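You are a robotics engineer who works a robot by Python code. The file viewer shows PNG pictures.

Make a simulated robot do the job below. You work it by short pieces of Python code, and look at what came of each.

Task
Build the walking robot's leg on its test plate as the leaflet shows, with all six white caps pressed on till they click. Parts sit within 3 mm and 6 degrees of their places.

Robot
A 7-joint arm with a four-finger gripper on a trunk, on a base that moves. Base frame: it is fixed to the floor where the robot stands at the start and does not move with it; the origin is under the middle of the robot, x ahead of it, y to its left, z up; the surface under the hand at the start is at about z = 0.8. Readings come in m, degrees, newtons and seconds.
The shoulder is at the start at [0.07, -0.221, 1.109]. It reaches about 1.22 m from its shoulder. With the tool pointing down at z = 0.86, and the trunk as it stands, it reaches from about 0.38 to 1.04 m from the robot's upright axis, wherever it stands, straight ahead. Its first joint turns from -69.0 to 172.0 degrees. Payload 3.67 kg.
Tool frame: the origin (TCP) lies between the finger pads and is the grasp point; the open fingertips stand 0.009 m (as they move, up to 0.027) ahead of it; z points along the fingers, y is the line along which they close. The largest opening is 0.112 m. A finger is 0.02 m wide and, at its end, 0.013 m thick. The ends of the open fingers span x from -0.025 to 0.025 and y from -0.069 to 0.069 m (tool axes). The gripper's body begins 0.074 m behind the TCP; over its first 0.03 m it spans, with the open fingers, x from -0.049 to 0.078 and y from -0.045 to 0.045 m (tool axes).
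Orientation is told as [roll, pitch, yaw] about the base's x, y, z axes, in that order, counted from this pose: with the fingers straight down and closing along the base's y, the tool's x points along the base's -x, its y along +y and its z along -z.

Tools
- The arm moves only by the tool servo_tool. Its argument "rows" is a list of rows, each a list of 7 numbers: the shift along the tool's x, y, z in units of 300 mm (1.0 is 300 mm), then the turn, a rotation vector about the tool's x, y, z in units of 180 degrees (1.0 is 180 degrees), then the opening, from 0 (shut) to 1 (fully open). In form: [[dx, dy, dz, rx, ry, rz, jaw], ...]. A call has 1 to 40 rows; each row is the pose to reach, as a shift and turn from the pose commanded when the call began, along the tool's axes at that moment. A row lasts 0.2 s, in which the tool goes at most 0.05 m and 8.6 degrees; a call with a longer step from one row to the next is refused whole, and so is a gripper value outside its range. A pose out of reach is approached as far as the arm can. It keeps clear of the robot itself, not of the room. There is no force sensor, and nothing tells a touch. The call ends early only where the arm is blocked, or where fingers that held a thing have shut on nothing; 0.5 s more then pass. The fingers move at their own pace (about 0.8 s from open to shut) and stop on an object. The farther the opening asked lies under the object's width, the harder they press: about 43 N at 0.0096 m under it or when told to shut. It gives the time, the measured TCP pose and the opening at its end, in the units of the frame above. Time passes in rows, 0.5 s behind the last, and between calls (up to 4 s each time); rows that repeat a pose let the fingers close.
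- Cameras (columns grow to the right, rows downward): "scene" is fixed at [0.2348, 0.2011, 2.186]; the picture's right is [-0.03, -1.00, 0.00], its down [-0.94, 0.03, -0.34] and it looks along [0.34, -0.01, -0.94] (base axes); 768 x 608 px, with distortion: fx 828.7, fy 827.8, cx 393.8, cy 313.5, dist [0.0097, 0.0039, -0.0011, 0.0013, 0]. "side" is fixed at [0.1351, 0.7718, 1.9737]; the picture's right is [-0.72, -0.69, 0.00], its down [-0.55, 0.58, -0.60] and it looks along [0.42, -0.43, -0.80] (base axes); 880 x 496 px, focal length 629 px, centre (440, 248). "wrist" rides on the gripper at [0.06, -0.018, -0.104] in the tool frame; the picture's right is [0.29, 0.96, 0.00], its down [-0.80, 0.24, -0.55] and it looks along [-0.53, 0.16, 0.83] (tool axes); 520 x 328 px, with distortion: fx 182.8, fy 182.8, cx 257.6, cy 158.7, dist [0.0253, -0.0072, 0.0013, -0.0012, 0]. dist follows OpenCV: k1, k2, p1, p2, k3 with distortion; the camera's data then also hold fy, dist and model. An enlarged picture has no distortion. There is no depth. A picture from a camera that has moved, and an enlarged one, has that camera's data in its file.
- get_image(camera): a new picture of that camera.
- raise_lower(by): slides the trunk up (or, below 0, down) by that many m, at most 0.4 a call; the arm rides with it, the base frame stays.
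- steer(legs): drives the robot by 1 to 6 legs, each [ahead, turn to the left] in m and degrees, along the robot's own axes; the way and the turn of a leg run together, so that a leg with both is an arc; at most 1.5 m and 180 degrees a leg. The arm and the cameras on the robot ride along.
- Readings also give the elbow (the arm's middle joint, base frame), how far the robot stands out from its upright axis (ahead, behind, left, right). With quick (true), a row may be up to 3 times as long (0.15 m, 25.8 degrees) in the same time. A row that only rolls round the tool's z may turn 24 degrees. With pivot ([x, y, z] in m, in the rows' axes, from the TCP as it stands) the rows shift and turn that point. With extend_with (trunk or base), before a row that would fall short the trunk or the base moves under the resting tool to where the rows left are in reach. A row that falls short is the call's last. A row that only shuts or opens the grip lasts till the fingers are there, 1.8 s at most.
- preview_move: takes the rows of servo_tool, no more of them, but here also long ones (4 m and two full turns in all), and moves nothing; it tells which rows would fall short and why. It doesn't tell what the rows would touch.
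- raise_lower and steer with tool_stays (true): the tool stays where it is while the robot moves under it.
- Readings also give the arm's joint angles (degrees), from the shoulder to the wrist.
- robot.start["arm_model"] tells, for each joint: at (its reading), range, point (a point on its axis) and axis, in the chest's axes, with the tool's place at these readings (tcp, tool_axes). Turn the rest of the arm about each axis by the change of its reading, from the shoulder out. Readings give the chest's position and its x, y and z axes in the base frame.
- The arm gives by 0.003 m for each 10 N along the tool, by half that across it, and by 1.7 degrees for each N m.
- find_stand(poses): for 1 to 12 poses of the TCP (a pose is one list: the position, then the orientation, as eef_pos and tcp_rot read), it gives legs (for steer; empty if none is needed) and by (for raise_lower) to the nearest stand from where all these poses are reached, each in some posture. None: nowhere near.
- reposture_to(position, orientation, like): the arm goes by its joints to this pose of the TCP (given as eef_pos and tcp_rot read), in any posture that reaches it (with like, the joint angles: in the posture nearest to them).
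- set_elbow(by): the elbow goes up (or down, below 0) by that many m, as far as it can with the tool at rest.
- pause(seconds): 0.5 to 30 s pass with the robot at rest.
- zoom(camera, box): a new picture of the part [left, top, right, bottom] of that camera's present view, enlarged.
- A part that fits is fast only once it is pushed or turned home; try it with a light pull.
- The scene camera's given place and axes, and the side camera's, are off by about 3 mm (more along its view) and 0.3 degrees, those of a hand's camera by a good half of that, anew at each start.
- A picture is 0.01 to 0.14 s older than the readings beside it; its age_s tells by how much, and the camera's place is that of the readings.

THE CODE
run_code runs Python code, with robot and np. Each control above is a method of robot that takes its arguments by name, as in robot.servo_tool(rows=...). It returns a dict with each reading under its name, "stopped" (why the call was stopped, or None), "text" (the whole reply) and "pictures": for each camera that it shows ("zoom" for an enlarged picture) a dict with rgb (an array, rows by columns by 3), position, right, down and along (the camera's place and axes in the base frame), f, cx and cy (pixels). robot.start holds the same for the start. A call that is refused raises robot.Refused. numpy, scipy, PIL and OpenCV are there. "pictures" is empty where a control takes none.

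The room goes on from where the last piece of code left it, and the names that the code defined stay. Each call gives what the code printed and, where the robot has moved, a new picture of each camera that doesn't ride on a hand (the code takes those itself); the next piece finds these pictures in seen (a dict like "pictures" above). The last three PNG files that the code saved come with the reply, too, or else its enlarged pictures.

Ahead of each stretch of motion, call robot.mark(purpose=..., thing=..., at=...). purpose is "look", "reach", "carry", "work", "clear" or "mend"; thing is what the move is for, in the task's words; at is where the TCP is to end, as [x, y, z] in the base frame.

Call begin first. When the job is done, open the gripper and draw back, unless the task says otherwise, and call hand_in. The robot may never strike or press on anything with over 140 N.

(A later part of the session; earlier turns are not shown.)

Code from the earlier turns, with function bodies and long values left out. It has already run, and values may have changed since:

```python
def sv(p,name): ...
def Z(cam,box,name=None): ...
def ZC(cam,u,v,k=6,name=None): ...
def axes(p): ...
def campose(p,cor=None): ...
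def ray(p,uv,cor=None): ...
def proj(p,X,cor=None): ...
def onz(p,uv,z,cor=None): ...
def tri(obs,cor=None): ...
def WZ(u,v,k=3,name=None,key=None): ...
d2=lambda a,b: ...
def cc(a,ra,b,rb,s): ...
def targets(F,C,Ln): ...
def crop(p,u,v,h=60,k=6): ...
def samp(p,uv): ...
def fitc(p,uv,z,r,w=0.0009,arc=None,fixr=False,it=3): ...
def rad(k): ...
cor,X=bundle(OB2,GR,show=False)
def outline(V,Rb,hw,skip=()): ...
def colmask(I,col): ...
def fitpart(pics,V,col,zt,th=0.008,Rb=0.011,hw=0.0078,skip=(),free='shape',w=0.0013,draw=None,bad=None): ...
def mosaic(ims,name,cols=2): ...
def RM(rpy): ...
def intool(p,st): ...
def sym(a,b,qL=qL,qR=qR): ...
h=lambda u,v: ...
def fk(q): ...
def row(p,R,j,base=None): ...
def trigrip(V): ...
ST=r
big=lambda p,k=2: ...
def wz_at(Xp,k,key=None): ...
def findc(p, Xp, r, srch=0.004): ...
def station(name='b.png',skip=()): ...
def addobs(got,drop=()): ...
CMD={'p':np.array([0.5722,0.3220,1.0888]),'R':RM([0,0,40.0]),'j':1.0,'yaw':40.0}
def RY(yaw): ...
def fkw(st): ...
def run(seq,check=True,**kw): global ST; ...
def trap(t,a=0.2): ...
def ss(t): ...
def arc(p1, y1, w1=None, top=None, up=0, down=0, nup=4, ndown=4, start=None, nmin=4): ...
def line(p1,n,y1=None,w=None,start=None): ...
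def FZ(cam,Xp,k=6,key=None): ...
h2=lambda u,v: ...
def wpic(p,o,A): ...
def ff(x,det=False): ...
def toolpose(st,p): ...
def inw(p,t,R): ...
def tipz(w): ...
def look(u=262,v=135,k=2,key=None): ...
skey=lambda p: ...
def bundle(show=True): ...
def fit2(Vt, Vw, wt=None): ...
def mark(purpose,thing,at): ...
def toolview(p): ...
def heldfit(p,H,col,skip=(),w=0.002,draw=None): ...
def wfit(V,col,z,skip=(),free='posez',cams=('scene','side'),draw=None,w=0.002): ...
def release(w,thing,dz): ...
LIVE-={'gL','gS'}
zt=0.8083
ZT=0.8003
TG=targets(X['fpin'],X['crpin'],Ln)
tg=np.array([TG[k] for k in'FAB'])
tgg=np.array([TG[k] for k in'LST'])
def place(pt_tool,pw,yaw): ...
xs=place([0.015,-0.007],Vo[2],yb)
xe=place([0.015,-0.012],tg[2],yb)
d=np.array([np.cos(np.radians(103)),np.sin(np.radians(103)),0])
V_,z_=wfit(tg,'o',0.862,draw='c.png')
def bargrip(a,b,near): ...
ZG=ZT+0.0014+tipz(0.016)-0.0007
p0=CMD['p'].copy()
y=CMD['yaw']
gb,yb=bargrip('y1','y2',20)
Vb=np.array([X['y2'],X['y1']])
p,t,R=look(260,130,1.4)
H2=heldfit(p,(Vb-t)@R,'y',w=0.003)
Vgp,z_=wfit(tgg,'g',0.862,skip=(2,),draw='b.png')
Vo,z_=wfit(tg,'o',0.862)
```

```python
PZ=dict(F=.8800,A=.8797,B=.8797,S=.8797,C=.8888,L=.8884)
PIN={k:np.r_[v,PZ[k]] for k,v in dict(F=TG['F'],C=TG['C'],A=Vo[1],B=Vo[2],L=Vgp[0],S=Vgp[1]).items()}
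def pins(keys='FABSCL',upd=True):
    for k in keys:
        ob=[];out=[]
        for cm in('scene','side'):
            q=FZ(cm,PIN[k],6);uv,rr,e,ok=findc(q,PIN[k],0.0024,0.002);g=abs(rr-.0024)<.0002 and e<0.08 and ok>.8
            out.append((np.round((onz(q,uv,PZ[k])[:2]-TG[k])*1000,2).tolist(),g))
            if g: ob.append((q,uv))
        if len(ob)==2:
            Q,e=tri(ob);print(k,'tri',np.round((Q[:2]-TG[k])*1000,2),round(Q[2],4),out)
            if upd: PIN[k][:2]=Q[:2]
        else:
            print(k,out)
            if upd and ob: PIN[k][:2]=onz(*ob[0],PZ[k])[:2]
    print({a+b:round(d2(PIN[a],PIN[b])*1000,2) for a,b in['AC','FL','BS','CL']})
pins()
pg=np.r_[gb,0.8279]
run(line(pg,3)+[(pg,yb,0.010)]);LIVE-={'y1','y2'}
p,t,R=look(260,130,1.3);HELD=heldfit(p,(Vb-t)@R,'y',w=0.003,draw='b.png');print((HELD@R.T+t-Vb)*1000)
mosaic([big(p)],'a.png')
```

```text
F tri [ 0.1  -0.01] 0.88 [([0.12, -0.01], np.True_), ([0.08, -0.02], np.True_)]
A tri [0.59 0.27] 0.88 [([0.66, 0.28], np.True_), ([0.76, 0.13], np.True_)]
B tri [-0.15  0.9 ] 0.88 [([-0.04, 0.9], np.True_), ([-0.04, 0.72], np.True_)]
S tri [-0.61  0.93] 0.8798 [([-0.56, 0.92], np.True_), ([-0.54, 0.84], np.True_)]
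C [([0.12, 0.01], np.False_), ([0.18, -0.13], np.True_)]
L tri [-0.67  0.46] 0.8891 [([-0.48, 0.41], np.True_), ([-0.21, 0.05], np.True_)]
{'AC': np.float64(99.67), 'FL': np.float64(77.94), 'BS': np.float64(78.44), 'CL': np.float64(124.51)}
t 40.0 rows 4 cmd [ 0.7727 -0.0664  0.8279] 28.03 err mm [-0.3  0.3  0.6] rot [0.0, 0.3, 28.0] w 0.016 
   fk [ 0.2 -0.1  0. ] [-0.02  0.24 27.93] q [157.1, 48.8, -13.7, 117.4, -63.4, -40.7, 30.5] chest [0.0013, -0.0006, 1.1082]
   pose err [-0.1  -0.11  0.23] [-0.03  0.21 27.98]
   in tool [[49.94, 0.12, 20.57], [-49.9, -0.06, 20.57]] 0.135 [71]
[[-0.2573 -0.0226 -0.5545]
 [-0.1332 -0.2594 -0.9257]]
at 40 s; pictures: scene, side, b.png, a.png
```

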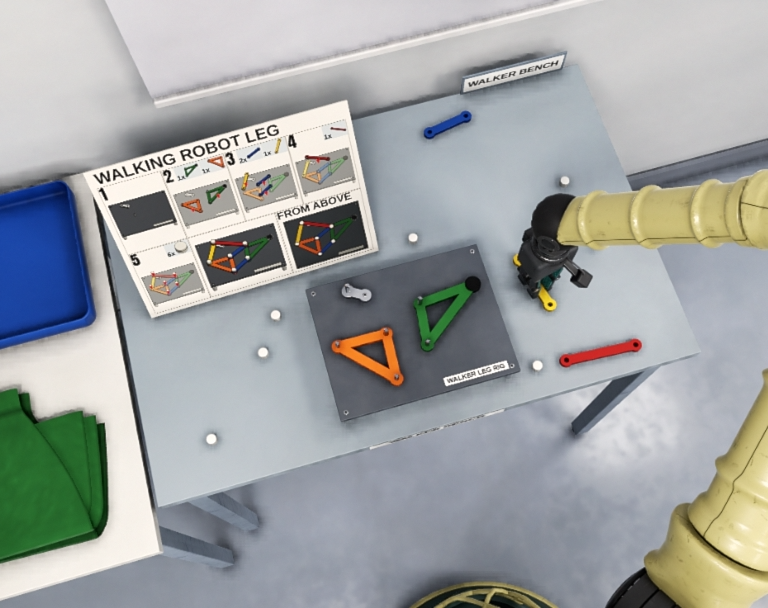

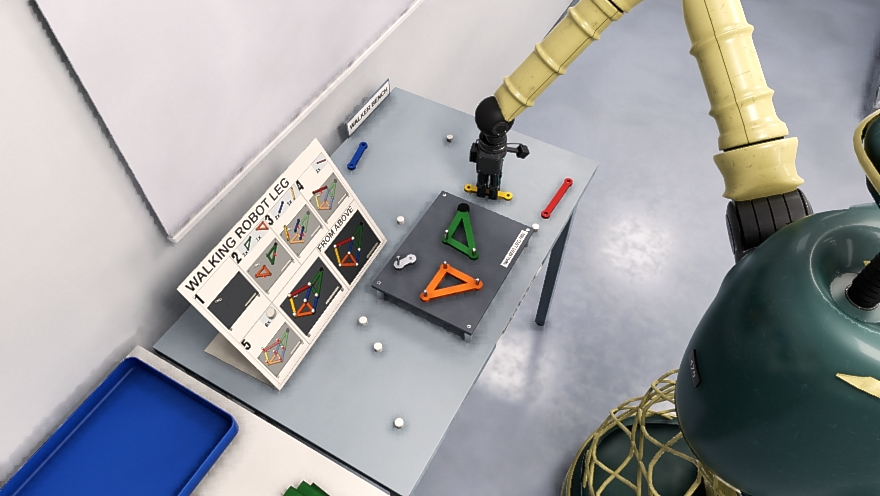

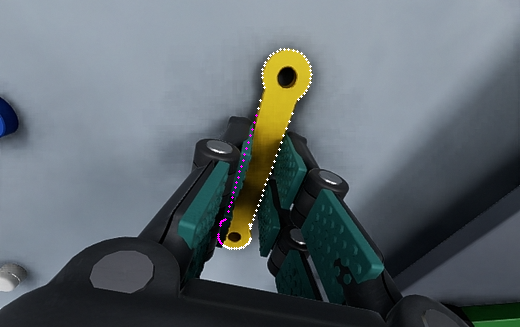

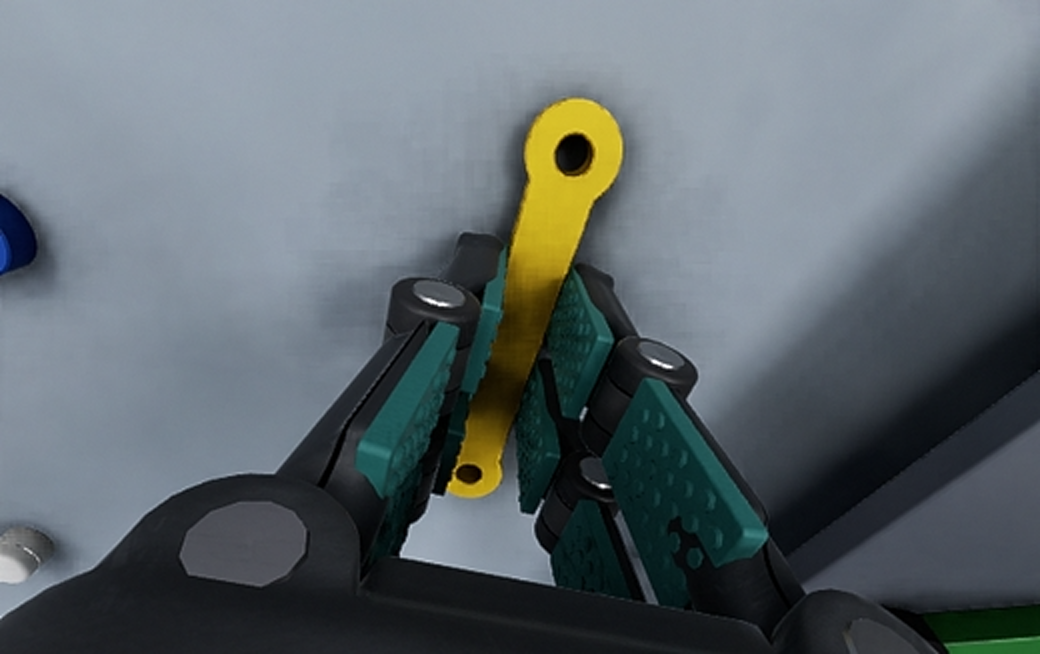

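```python
PZ.update(A=.88,B=.88,S=.88,C=.8892,L=.8891)
for k in PIN: PIN[k][2]=PZ[k]
PIN['C'][:2]=TG['C']
def hoverbar(keys,col,thing,zfin,zh,top=0.945,nup=7,nmin=13):
    global HELD
    tb=np.array([PIN[k][:2] for k in keys]);xy,yw=fit2(HELD,tb);yw=(yw-CMD['yaw']+180)%360-180+CMD['yaw']
    mark('carry',thing,[*xy,zfin+HELD[0,2]])
    run(arc([*xy,zh],yw,top=top,up=2,down=1,nup=nup,ndown=4,nmin=nmin))
    return checkbar(keys,col)
def checkbar(keys,col):
    global HELD
    tb=np.array([PIN[k][:2] for k in keys])
    p,t,R=look(260,130,1.3);HELD=heldfit(p,HELD,col);Vw=HELD@R.T+t;print('wrist',np.round((Vw[:,:2]-tb)*1000,2).tolist(),Vw[:,2])
    V_,z_=wfit(Vw,col,Vw[:,2].mean(),draw='c.png');print('fixed',np.round((V_-tb)*1000,2).tolist())
    mosaic([big(p)],'a.png');return V_,z_,tb
V_,z_,tb=hoverbar('AC','y','yellow bar',0.870,0.9225)
```

```text
t 43.5 rows 15 cmd [0.6952 0.2737 0.9225] -10.22 err mm [0.  0.4 1. ] rot [-0.2, 0.2, -10.3] w 0.016 
   fk [0.9 1.6 1.7] [ -0.16   0.15 -10.33] q [143.1, 17.2, 12.5, 109.0, -33.2, -41.2, 76.5] chest [0.0013, 0.001, 1.1101]
   pose err [-0.11  0.69  1.28] [ -0.21   0.15 -10.31]
   in tool [[49.99, 0.01, 20.21], [-49.86, -0.34, 20.21]] 0.066 [54]
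wrist [[-0.41, 0.63], [-0.1, 0.25]] [0.9037 0.9034]
   fixed cams fit y z 0.9031 0.065 [15, 32]
fixed [[-0.19, 0.37], [0.2, 0.38]]
at 43 s; pictures: scene, side, c.png, a.png
```

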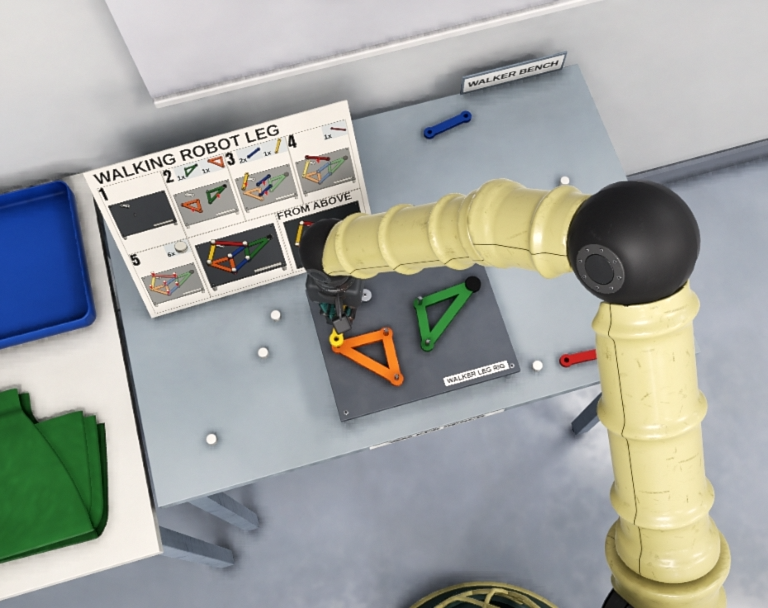

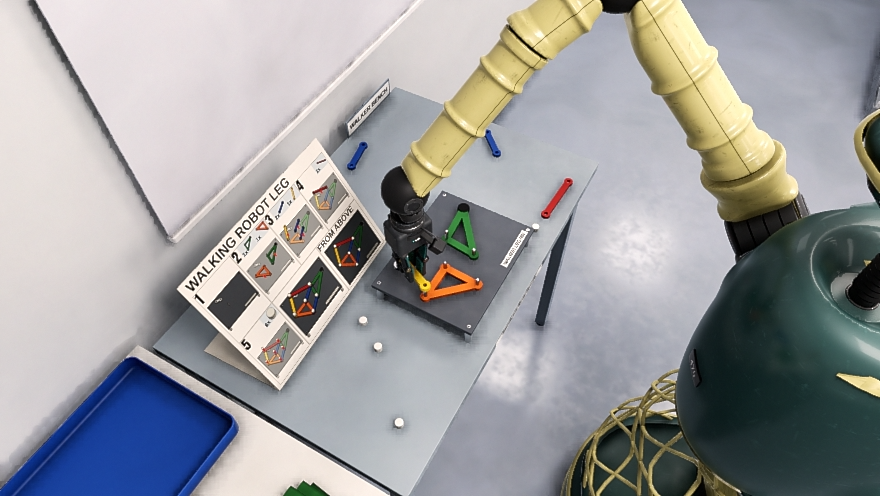

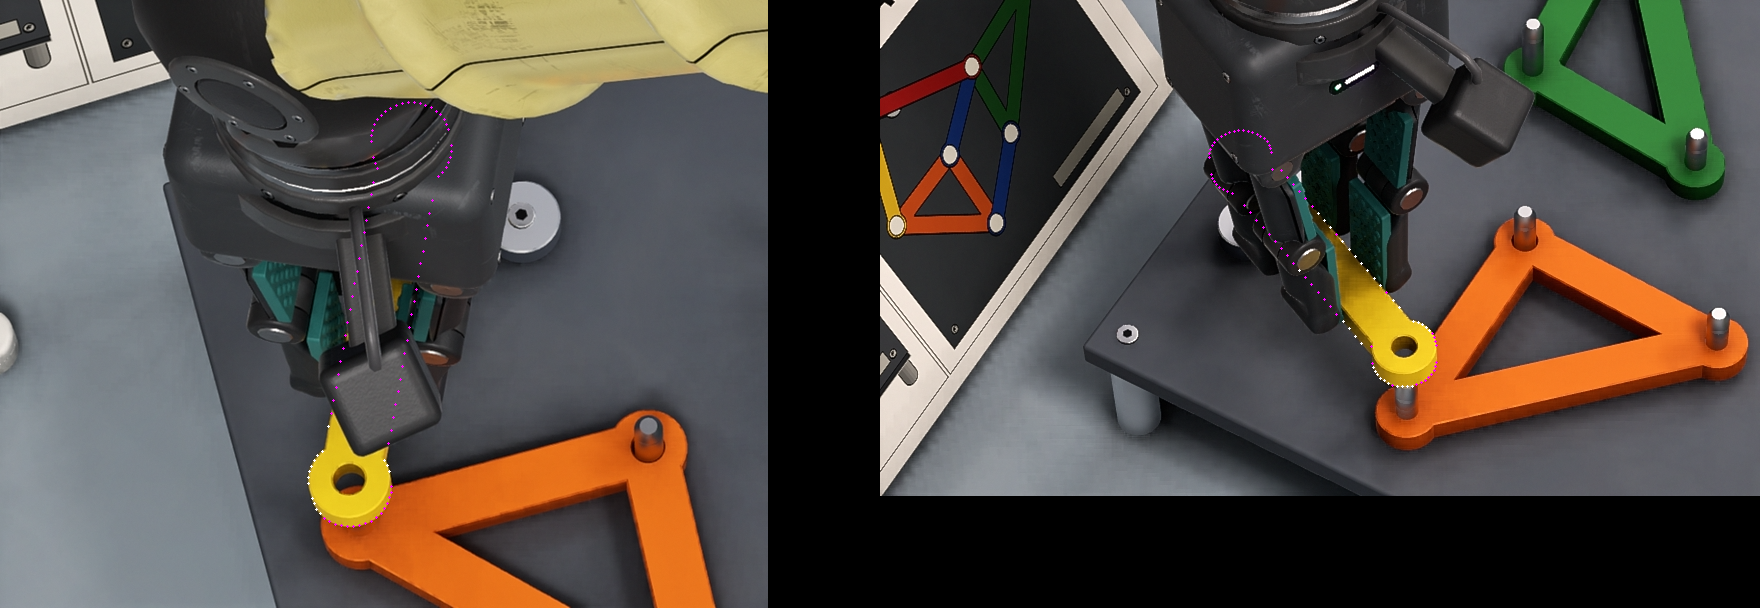

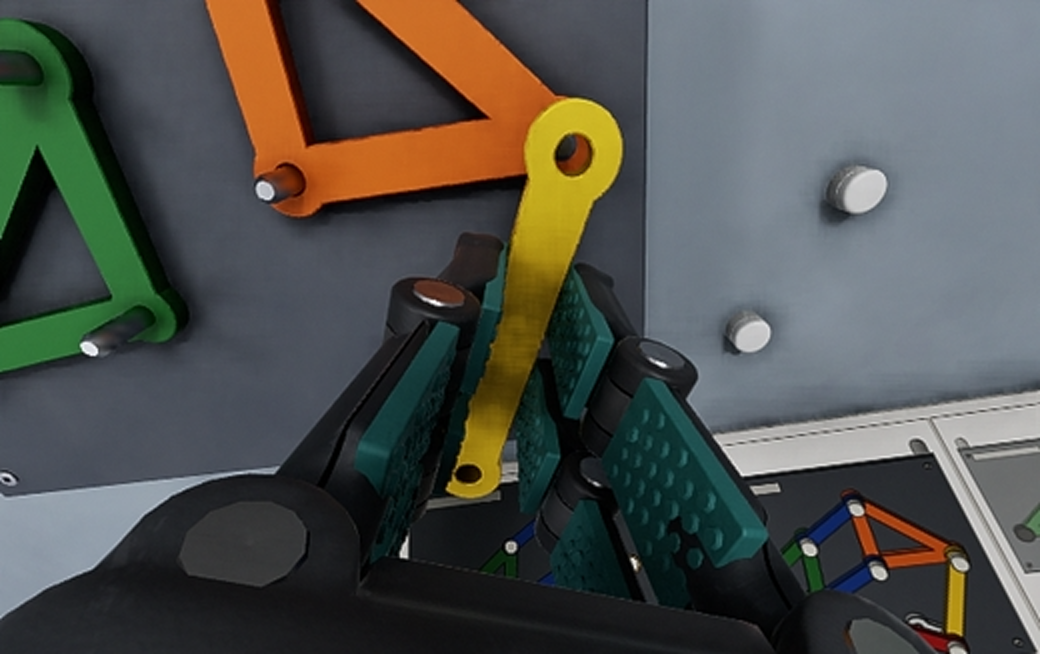

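```python
run(line(CMD['p']+[0.0001,-0.0002,-0.0333],7))
V_,z_,tb=checkbar('AC','y')
```

```text
t 45.1 rows 7 cmd [0.6953 0.2735 0.8892] -10.22 err mm [-0.2  0.5  2.8] rot [-0.2, 0.2, -10.2] w 0.016 
   fk [0.8 0.5 2.8] [ -0.18   0.19 -10.24] q [140.5, 16.4, 11.6, 109.2, -33.6, -38.0, 76.6] chest [0.0009, 0.001, 1.1102]
   pose err [0.33 0.41 2.59] [ -0.16   0.19 -10.23]
   in tool [[49.99, 0.1, 20.46], [-49.86, -0.27, 20.46]] 0.077 [44]
wrist [[0.13, 0.2], [0.46, -0.07]] [0.8715 0.8712]
   fixed cams fit y z 0.8715 0.068 [12, 18]
fixed [[-0.23, -0.21], [0.26, 0.34]]
at 45 s; pictures: scene, side, c.png, a.png
```

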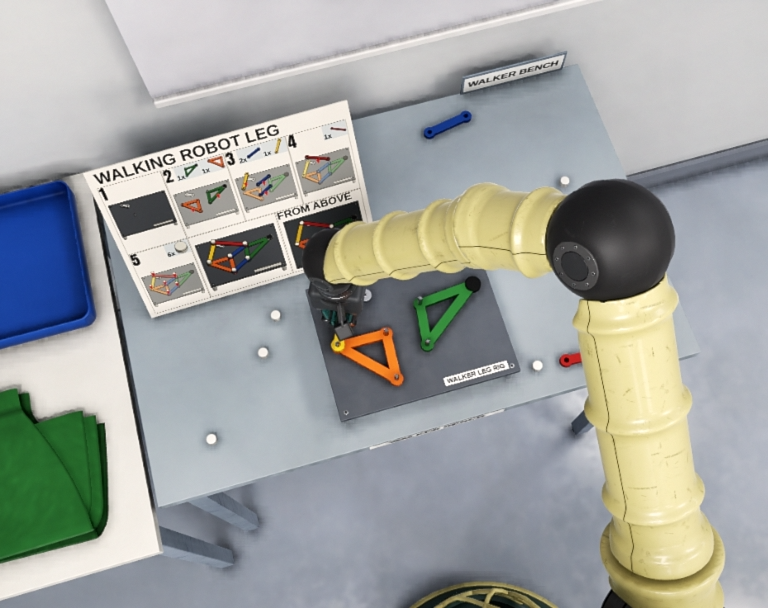

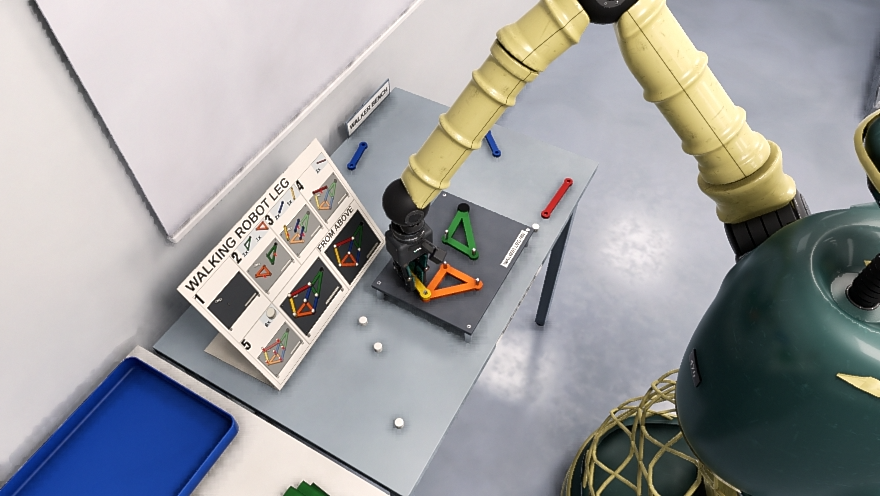

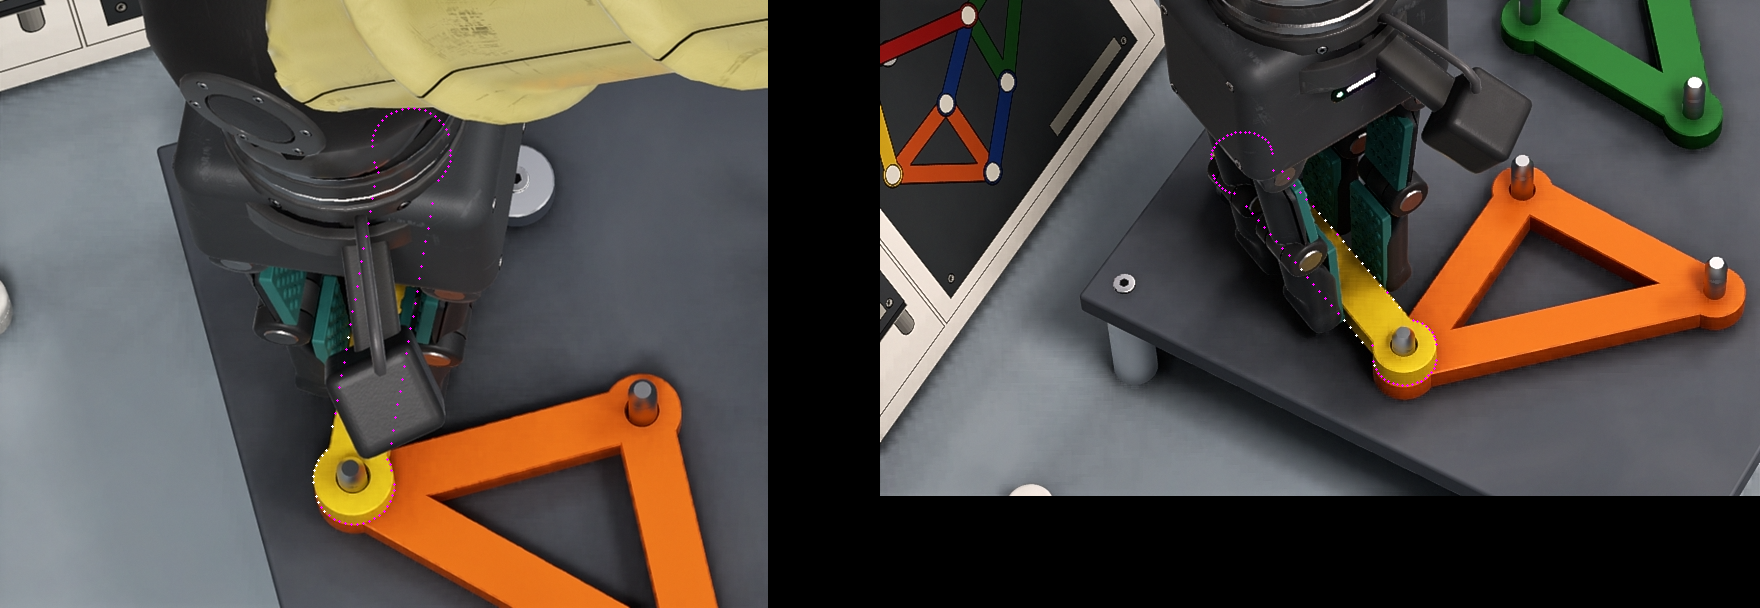

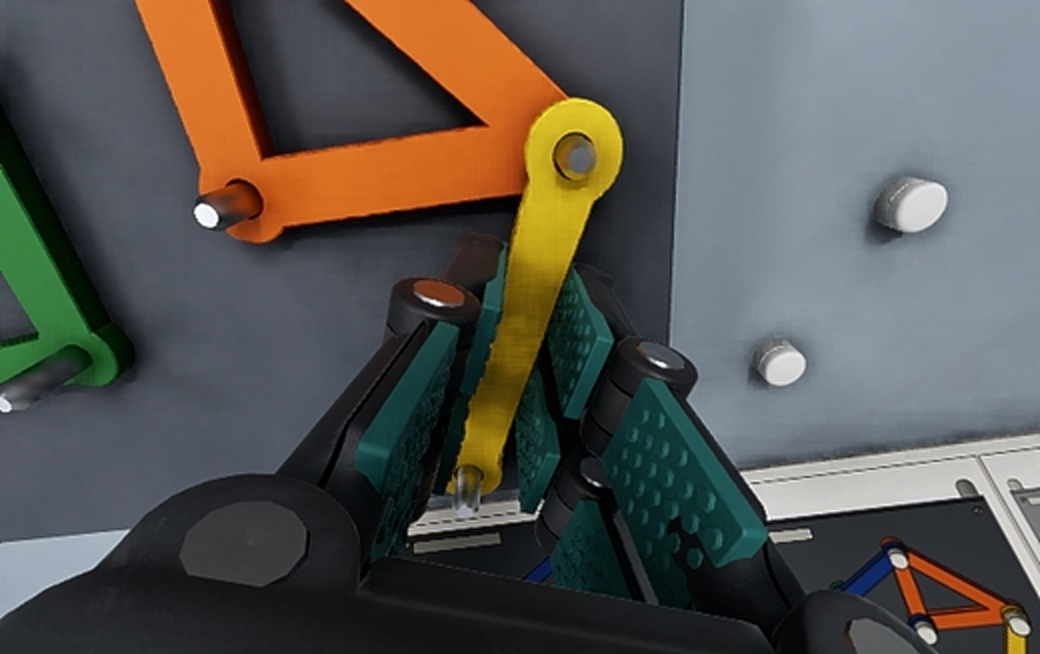

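```python
def relbar(thing,dz=0.045):
    p0=CMD['p'].copy();y=CMD['yaw'];mark('clear',thing,p0+[0,0,dz])
    s=[(p0,y,0.014),(p0,y,0.018),(p0,y,0.032)];run(s+line(p0+[0,0,dz],4,start=s[-1]))
def tobar(a,b,near,col,thing,nmin=10):
    global gb,yb,Vb
    gb,yb=bargrip(a,b,near);mark('reach',thing,[*gb,ZG])
    run(arc([*gb,0.855],yb,0.032,top=max(0.938,CMD['p'][2]),down=1,nup=2,ndown=5,nmin=nmin))
    Vb=np.array([X[a],X[b]]);Vb[:,2]=zt
    p,t,R=look(260,130,1.4)
    if ((Vb-t)@R)[0,0]<0: Vb=Vb[::-1]
    H2=heldfit(p,(Vb-t)@R,col,w=0.003);print((H2@R.T+t-Vb)*1000);mosaic([big(p)],'a.png');LIVE.difference_update({a,b})
def plateview(name='b.png'): mosaic([FZ('scene',[0.675,0.175,0.87],4.5),FZ('side',[0.675,0.19,0.87],5)],name)
relbar('yellow bar');tobar('b2a','b2b',-30,'b','blue bar')
pins();V_,z_=wfit([PIN['A'],PIN['C']],'y',0.871);plateview()
```

```text
t 47.0 rows 7 cmd [0.6953 0.2735 0.9342] -10.22 err mm [-1.5  0.  -0.9] rot [0.1, 0.1, -10.3] w 0.0322 
   fk [0.2 1.4 1.5] [  0.07   0.11 -10.17] q [144.1, 17.5, 12.7, 109.1, -33.0, -42.0, 76.2] chest [0.0012, 0.001, 1.1102]
t 51.1 rows 18 cmd [ 0.8793 -0.2037  0.855 ] -30.53 err mm [ 0.6  1.8 -0.3] rot [0.2, -0.1, -30.4] w 0.0322 
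   fk [ 0.6  1.  -0.1] [  0.13  -0.13 -30.42] q [157.4, 44.5, -29.0, 101.9, -36.7, -39.3, 52.6] chest [0.0016, 0.0009, 1.1096]
   pose err [ 0.04  1.01 -0.36] [  0.17  -0.12 -30.39]
   in tool [[39.08, 0.34, 46.69], [-39.64, 0.1, 46.69]] 0.064 [95]
[[ 0.5601  1.1481 -0.4324]
 [ 0.5345  1.1053 -0.2649]]
F tri [ 0.1  -0.01] 0.88 [([0.12, -0.01], np.True_), ([0.08, -0.01], np.True_)]
A tri [0.58 0.26] 0.88 [([0.58, 0.26], np.True_), ([0.58, 0.26], np.True_)]
B tri [-0.15  0.9 ] 0.88 [([-0.12, 0.9], np.True_), ([-0.15, 0.88], np.True_)]
S tri [-0.61  0.93] 0.8798 [([-0.66, 0.93], np.True_), ([-0.69, 1.02], np.True_)]
C tri [0.07 0.01] 0.8891 [([0.05, 0.01], np.True_), ([-0.03, 0.06], np.True_)]
L tri [-0.67  0.46] 0.8891 [([-0.74, 0.44], np.True_), ([-0.59, 0.46], np.True_)]
{'AC': np.float64(99.54), 'FL': np.float64(77.94), 'BS': np.float64(78.44), 'CL': np.float64(124.62)}
   fixed cams fit y z 0.8712 0.065 [64, 64]
at 51 s; pictures: scene, side, a.png, b.png
```

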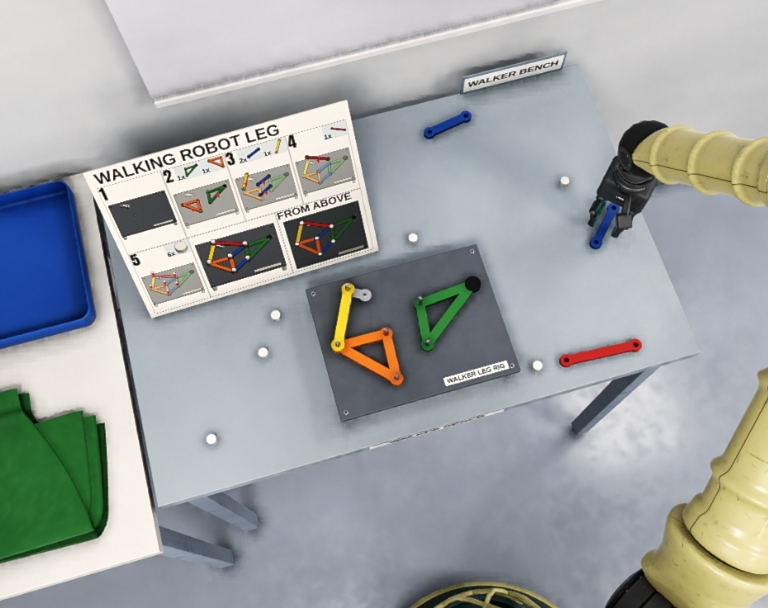

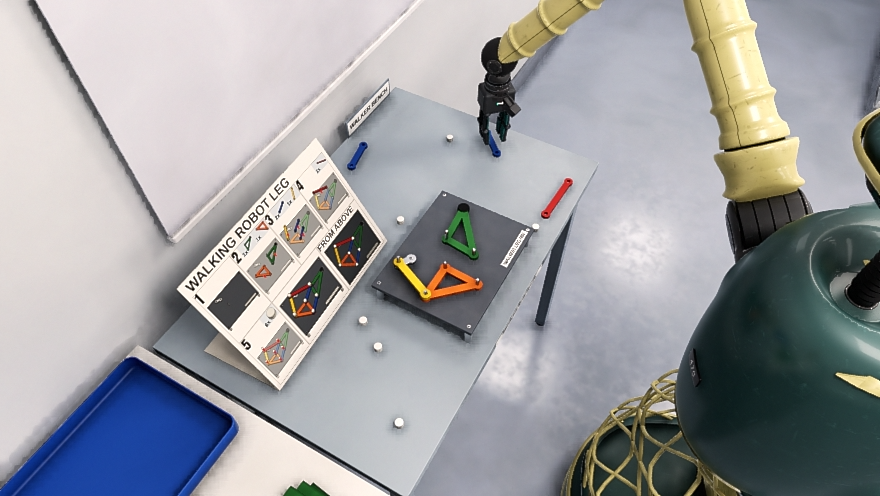

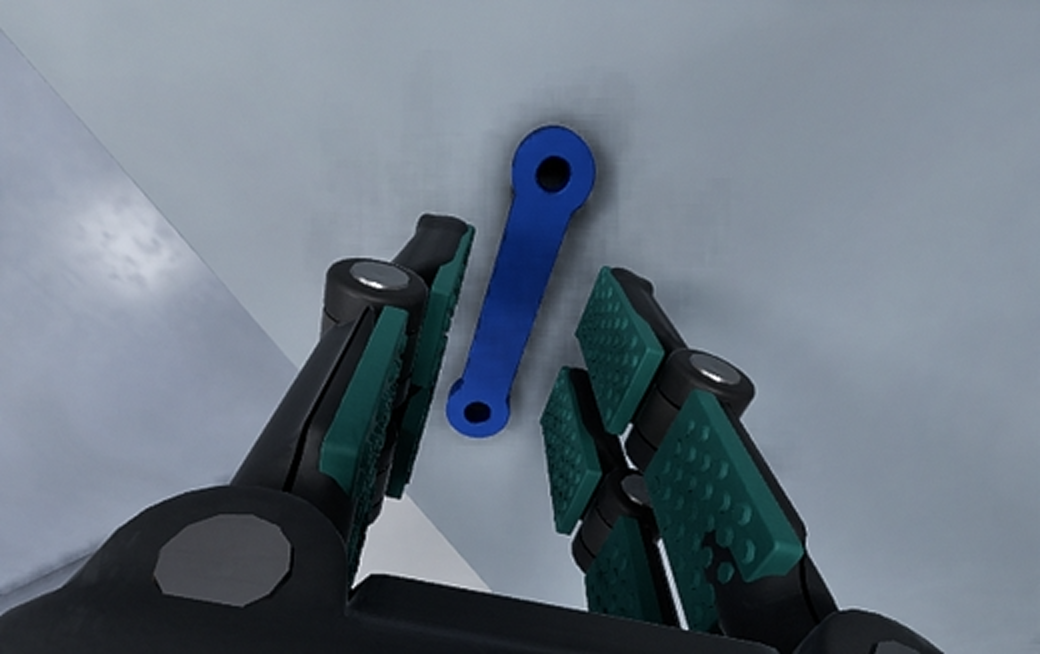

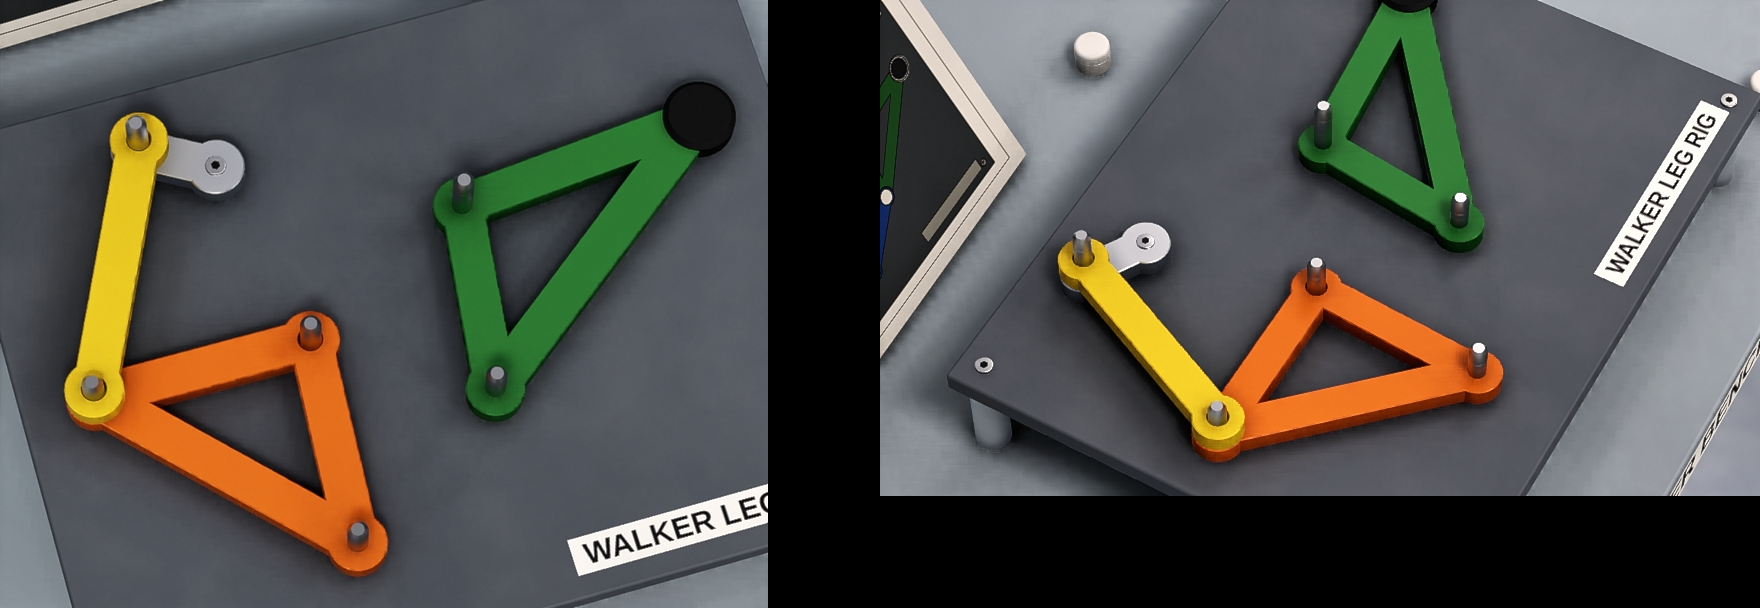

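```python
def gripbar(col,dz=0):
    global HELD
    pg=np.r_[gb,0.8281+dz];run(line(pg,3)+[(pg,yb,0.010)])
    p,t,R=look(260,130,1.3);HELD=heldfit(p,(Vb-t)@R,col,w=0.003)
    assert 0.0145<ST['width']<0.0175 and abs(HELD[0,2]-0.0205)<0.002
gripbar('b')
V_,z_,tb=hoverbar('FL','b','blue bar',0.871,0.9225)
```

```text
t 53.6 rows 4 cmd [ 0.8793 -0.2037  0.8281] -30.53 err mm [-1.4 -0.4  0.1] rot [0.1, 0.0, -30.4] w 0.016 
   fk [0.2 1.5 1.3] [  0.16  -0.05 -30.29] q [154.7, 45.3, -28.3, 101.7, -36.8, -37.1, 52.6] chest [0.0017, 0.0007, 1.1096]
   pose err [-0.95  0.52  0.16] [  0.14  -0.03 -30.34]
   in tool [[39.24, 0.3, 20.7], [-39.48, 0.12, 20.7]] 0.067 [55]
t 57.3 rows 17 cmd [0.6917 0.1723 0.9225] -48.68 err mm [-0.6  0.6 -0.3] rot [-0.1, 0.1, -48.7] w 0.016 
   fk [-0.4  1.2  1.1] [ -0.07   0.02 -48.69] q [149.9, 10.6, -3.4, 117.9, -14.1, -32.0, 92.3] chest [0.0008, -0.0003, 1.1101]
   pose err [-0.66  0.54  0.26] [ -0.13   0.   -48.7 ]
   in tool [[39.08, 0.26, 20.94], [-39.64, 0.22, 20.94]] 0.09 [66]
wrist [[-0.86, 0.67], [-0.26, 0.15]] [0.9018 0.9018]
   fixed cams fit b z 0.9022 0.201 [28, 73]
fixed [[-0.84, 0.8], [-0.37, 0.17]]
at 57 s; pictures: scene, side, c.png, a.png
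```

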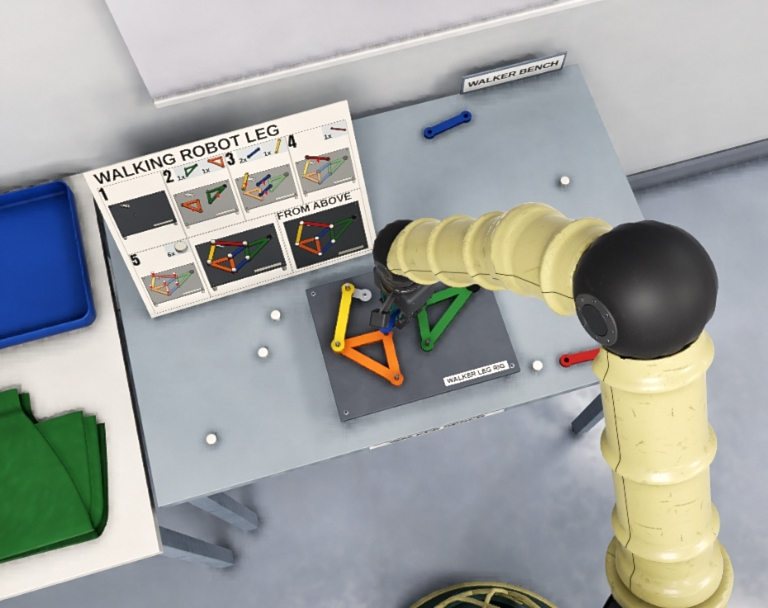

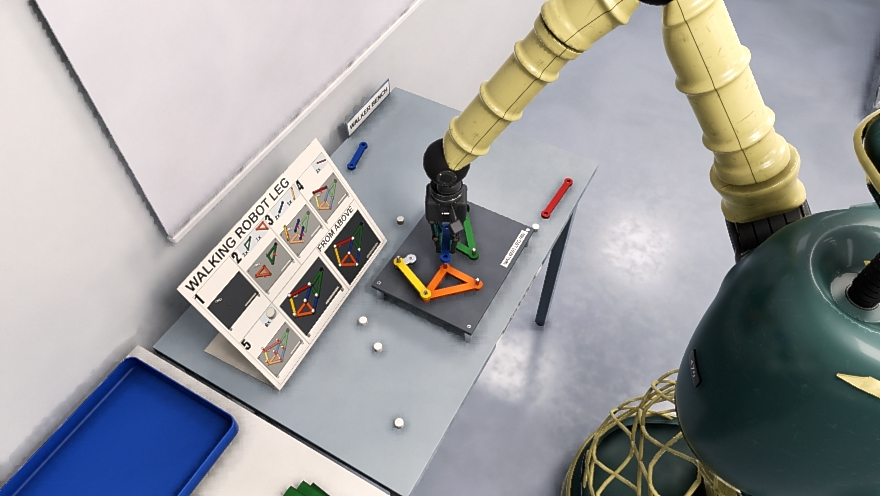

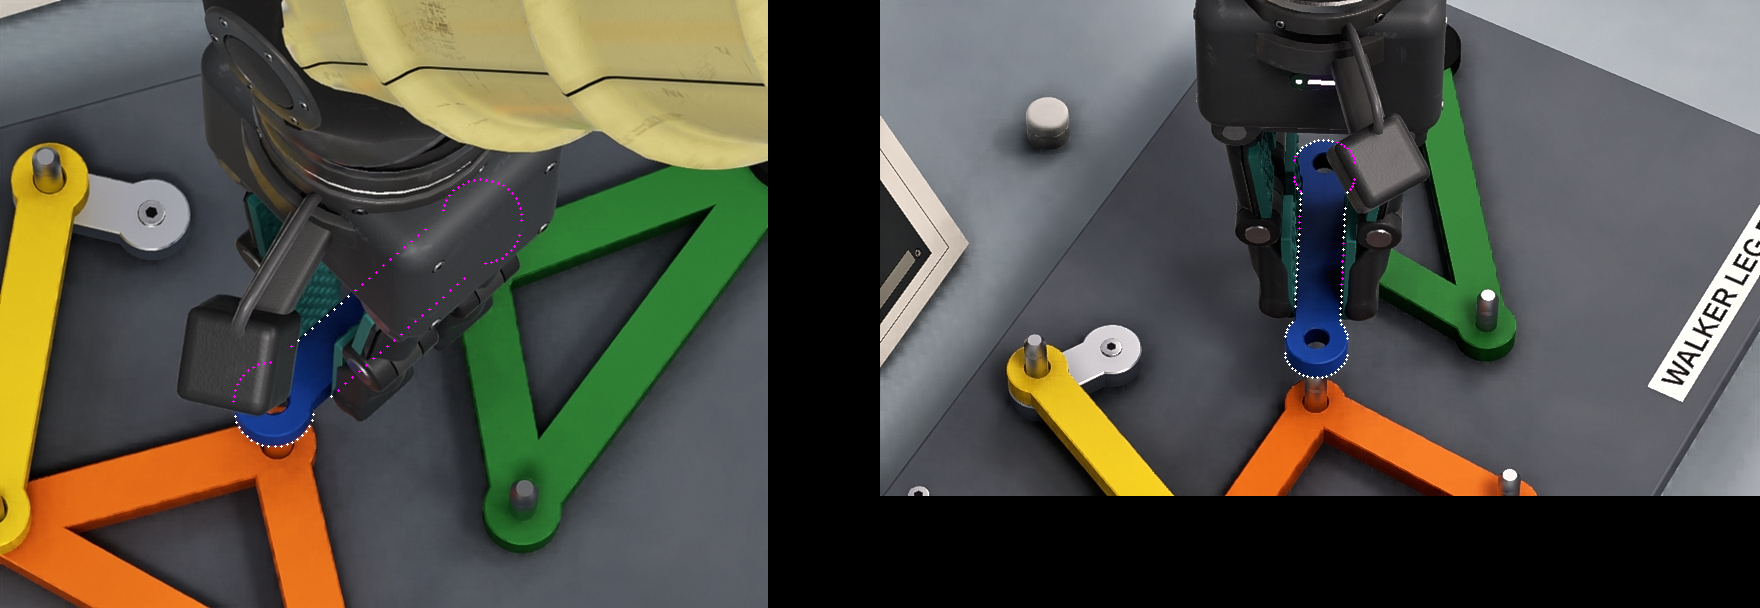

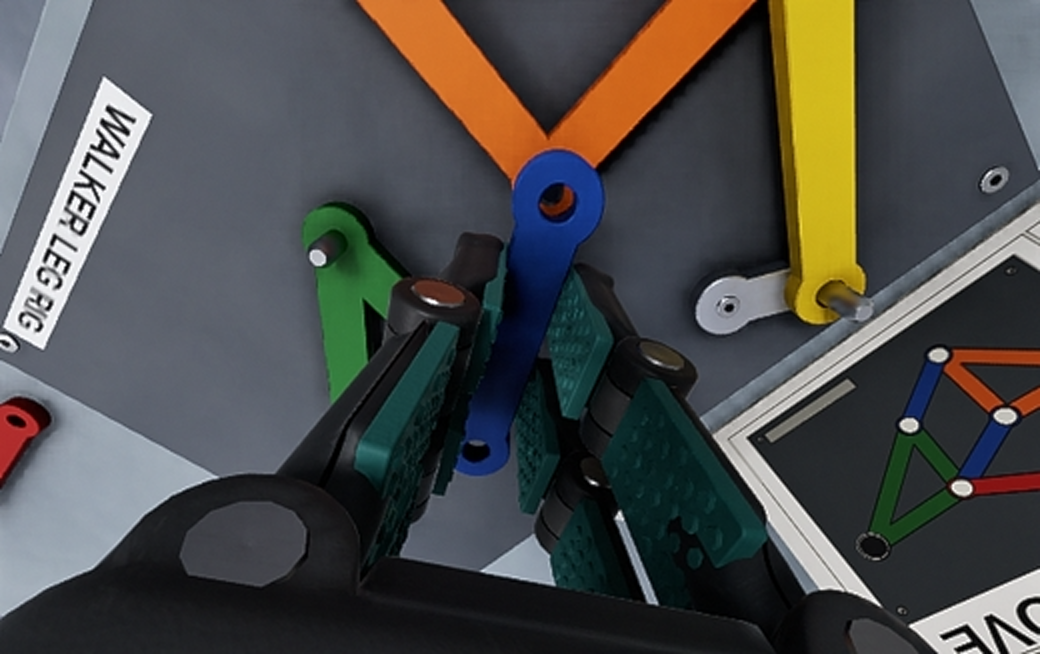

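```python
def lowerbar(dx,dy,dz,dyaw=0,n=7,k=2):
    p0=CMD['p'].copy();y=CMD['yaw'];w=CMD['j']*0.112
    run([(p0+[dx*min(1,i/k),dy*min(1,i/k),dz*float(trap(i/n,0.3))],y+dyaw*min(1,i/k),w) for i in range(1,n+1)])
lowerbar(0.0008,-0.0006,-0.0318,k=3)
V_,z_,tb=checkbar('FL','b')
```

```text
t 58.9 rows 7 cmd [0.6925 0.1717 0.8907] -48.68 err mm [ 0.3 -0.1 -0.8] rot [-0.2, 0.1, -48.7] w 0.016 
   fk [ 0.2 -0.2  1.3] [ -0.16  -0.02 -48.75] q [146.8, 10.5, -3.8, 118.0, -14.0, -28.8, 92.0] chest [0.0008, -0.0, 1.1101]
   pose err [ 0.18 -0.25  0.39] [ -0.17   0.01 -48.74]
   in tool [[39.05, 0.4, 21.09], [-39.67, 0.28, 21.09]] 0.08 [51]
wrist [[0.91, -0.64], [1.41, -1.24]] [0.87 0.87]
   fixed cams fit b z 0.8713 0.092 [25, 58]
fixed [[0.32, -0.41], [0.76, -1.06]]
at 59 s; pictures: scene, side, c.png, a.png
```

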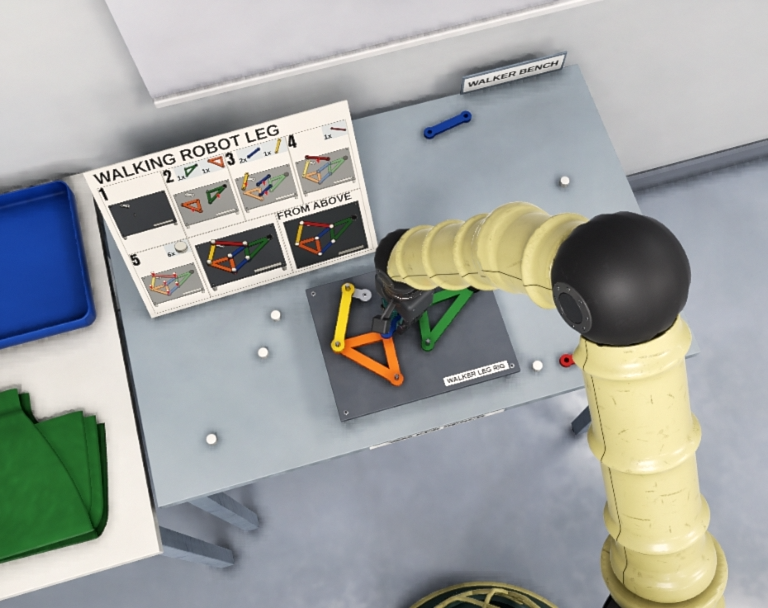

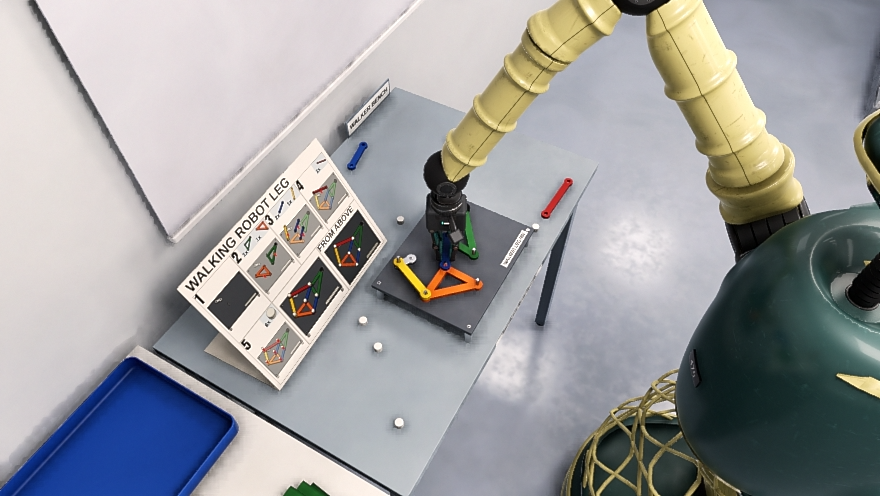

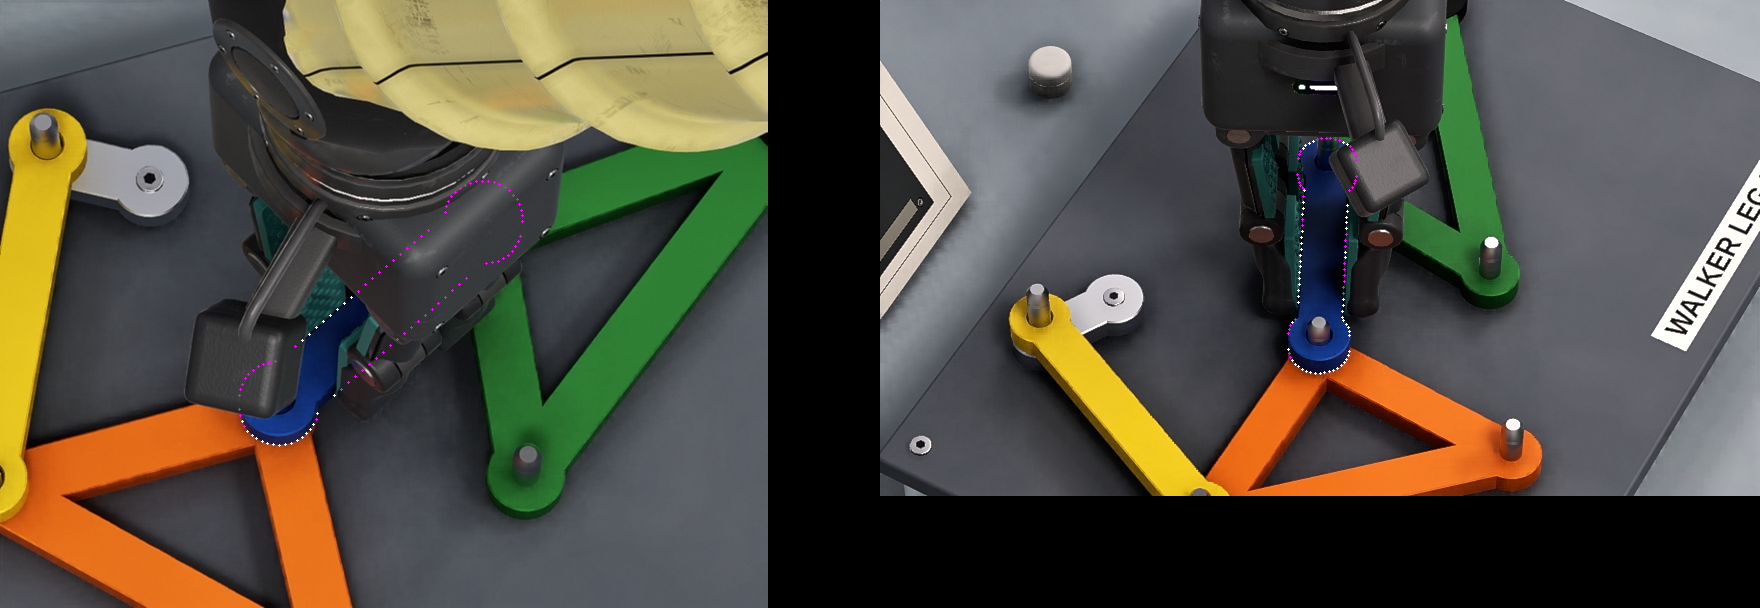

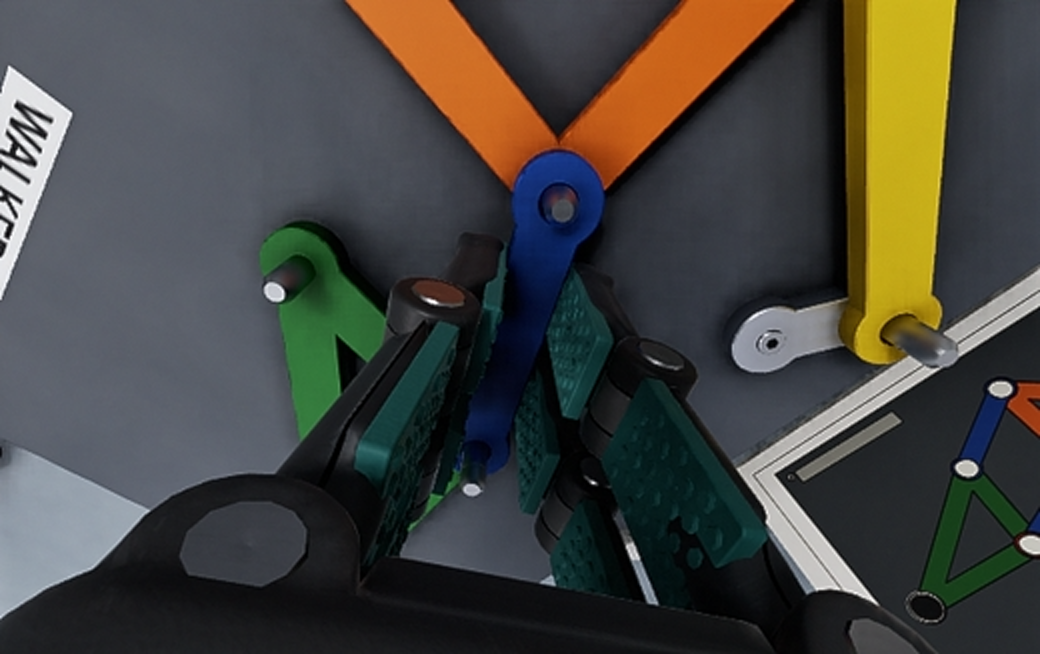

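```python
a=FZ('scene',[1.06,0.585,0.9665],6,'c_bd');b=FZ('side',[1.06,0.585,0.9665],6,'s_bd');mosaic([a,b],'a.png')
a=FZ('scene',[1.19,0.08,0.9665],5,'c_bd2');b=FZ('side',[1.19,0.08,0.9665],5,'s_bd2');mosaic([a,b],'b.png')
```

```text
at 59 s; pictures: a.png, b.png
```

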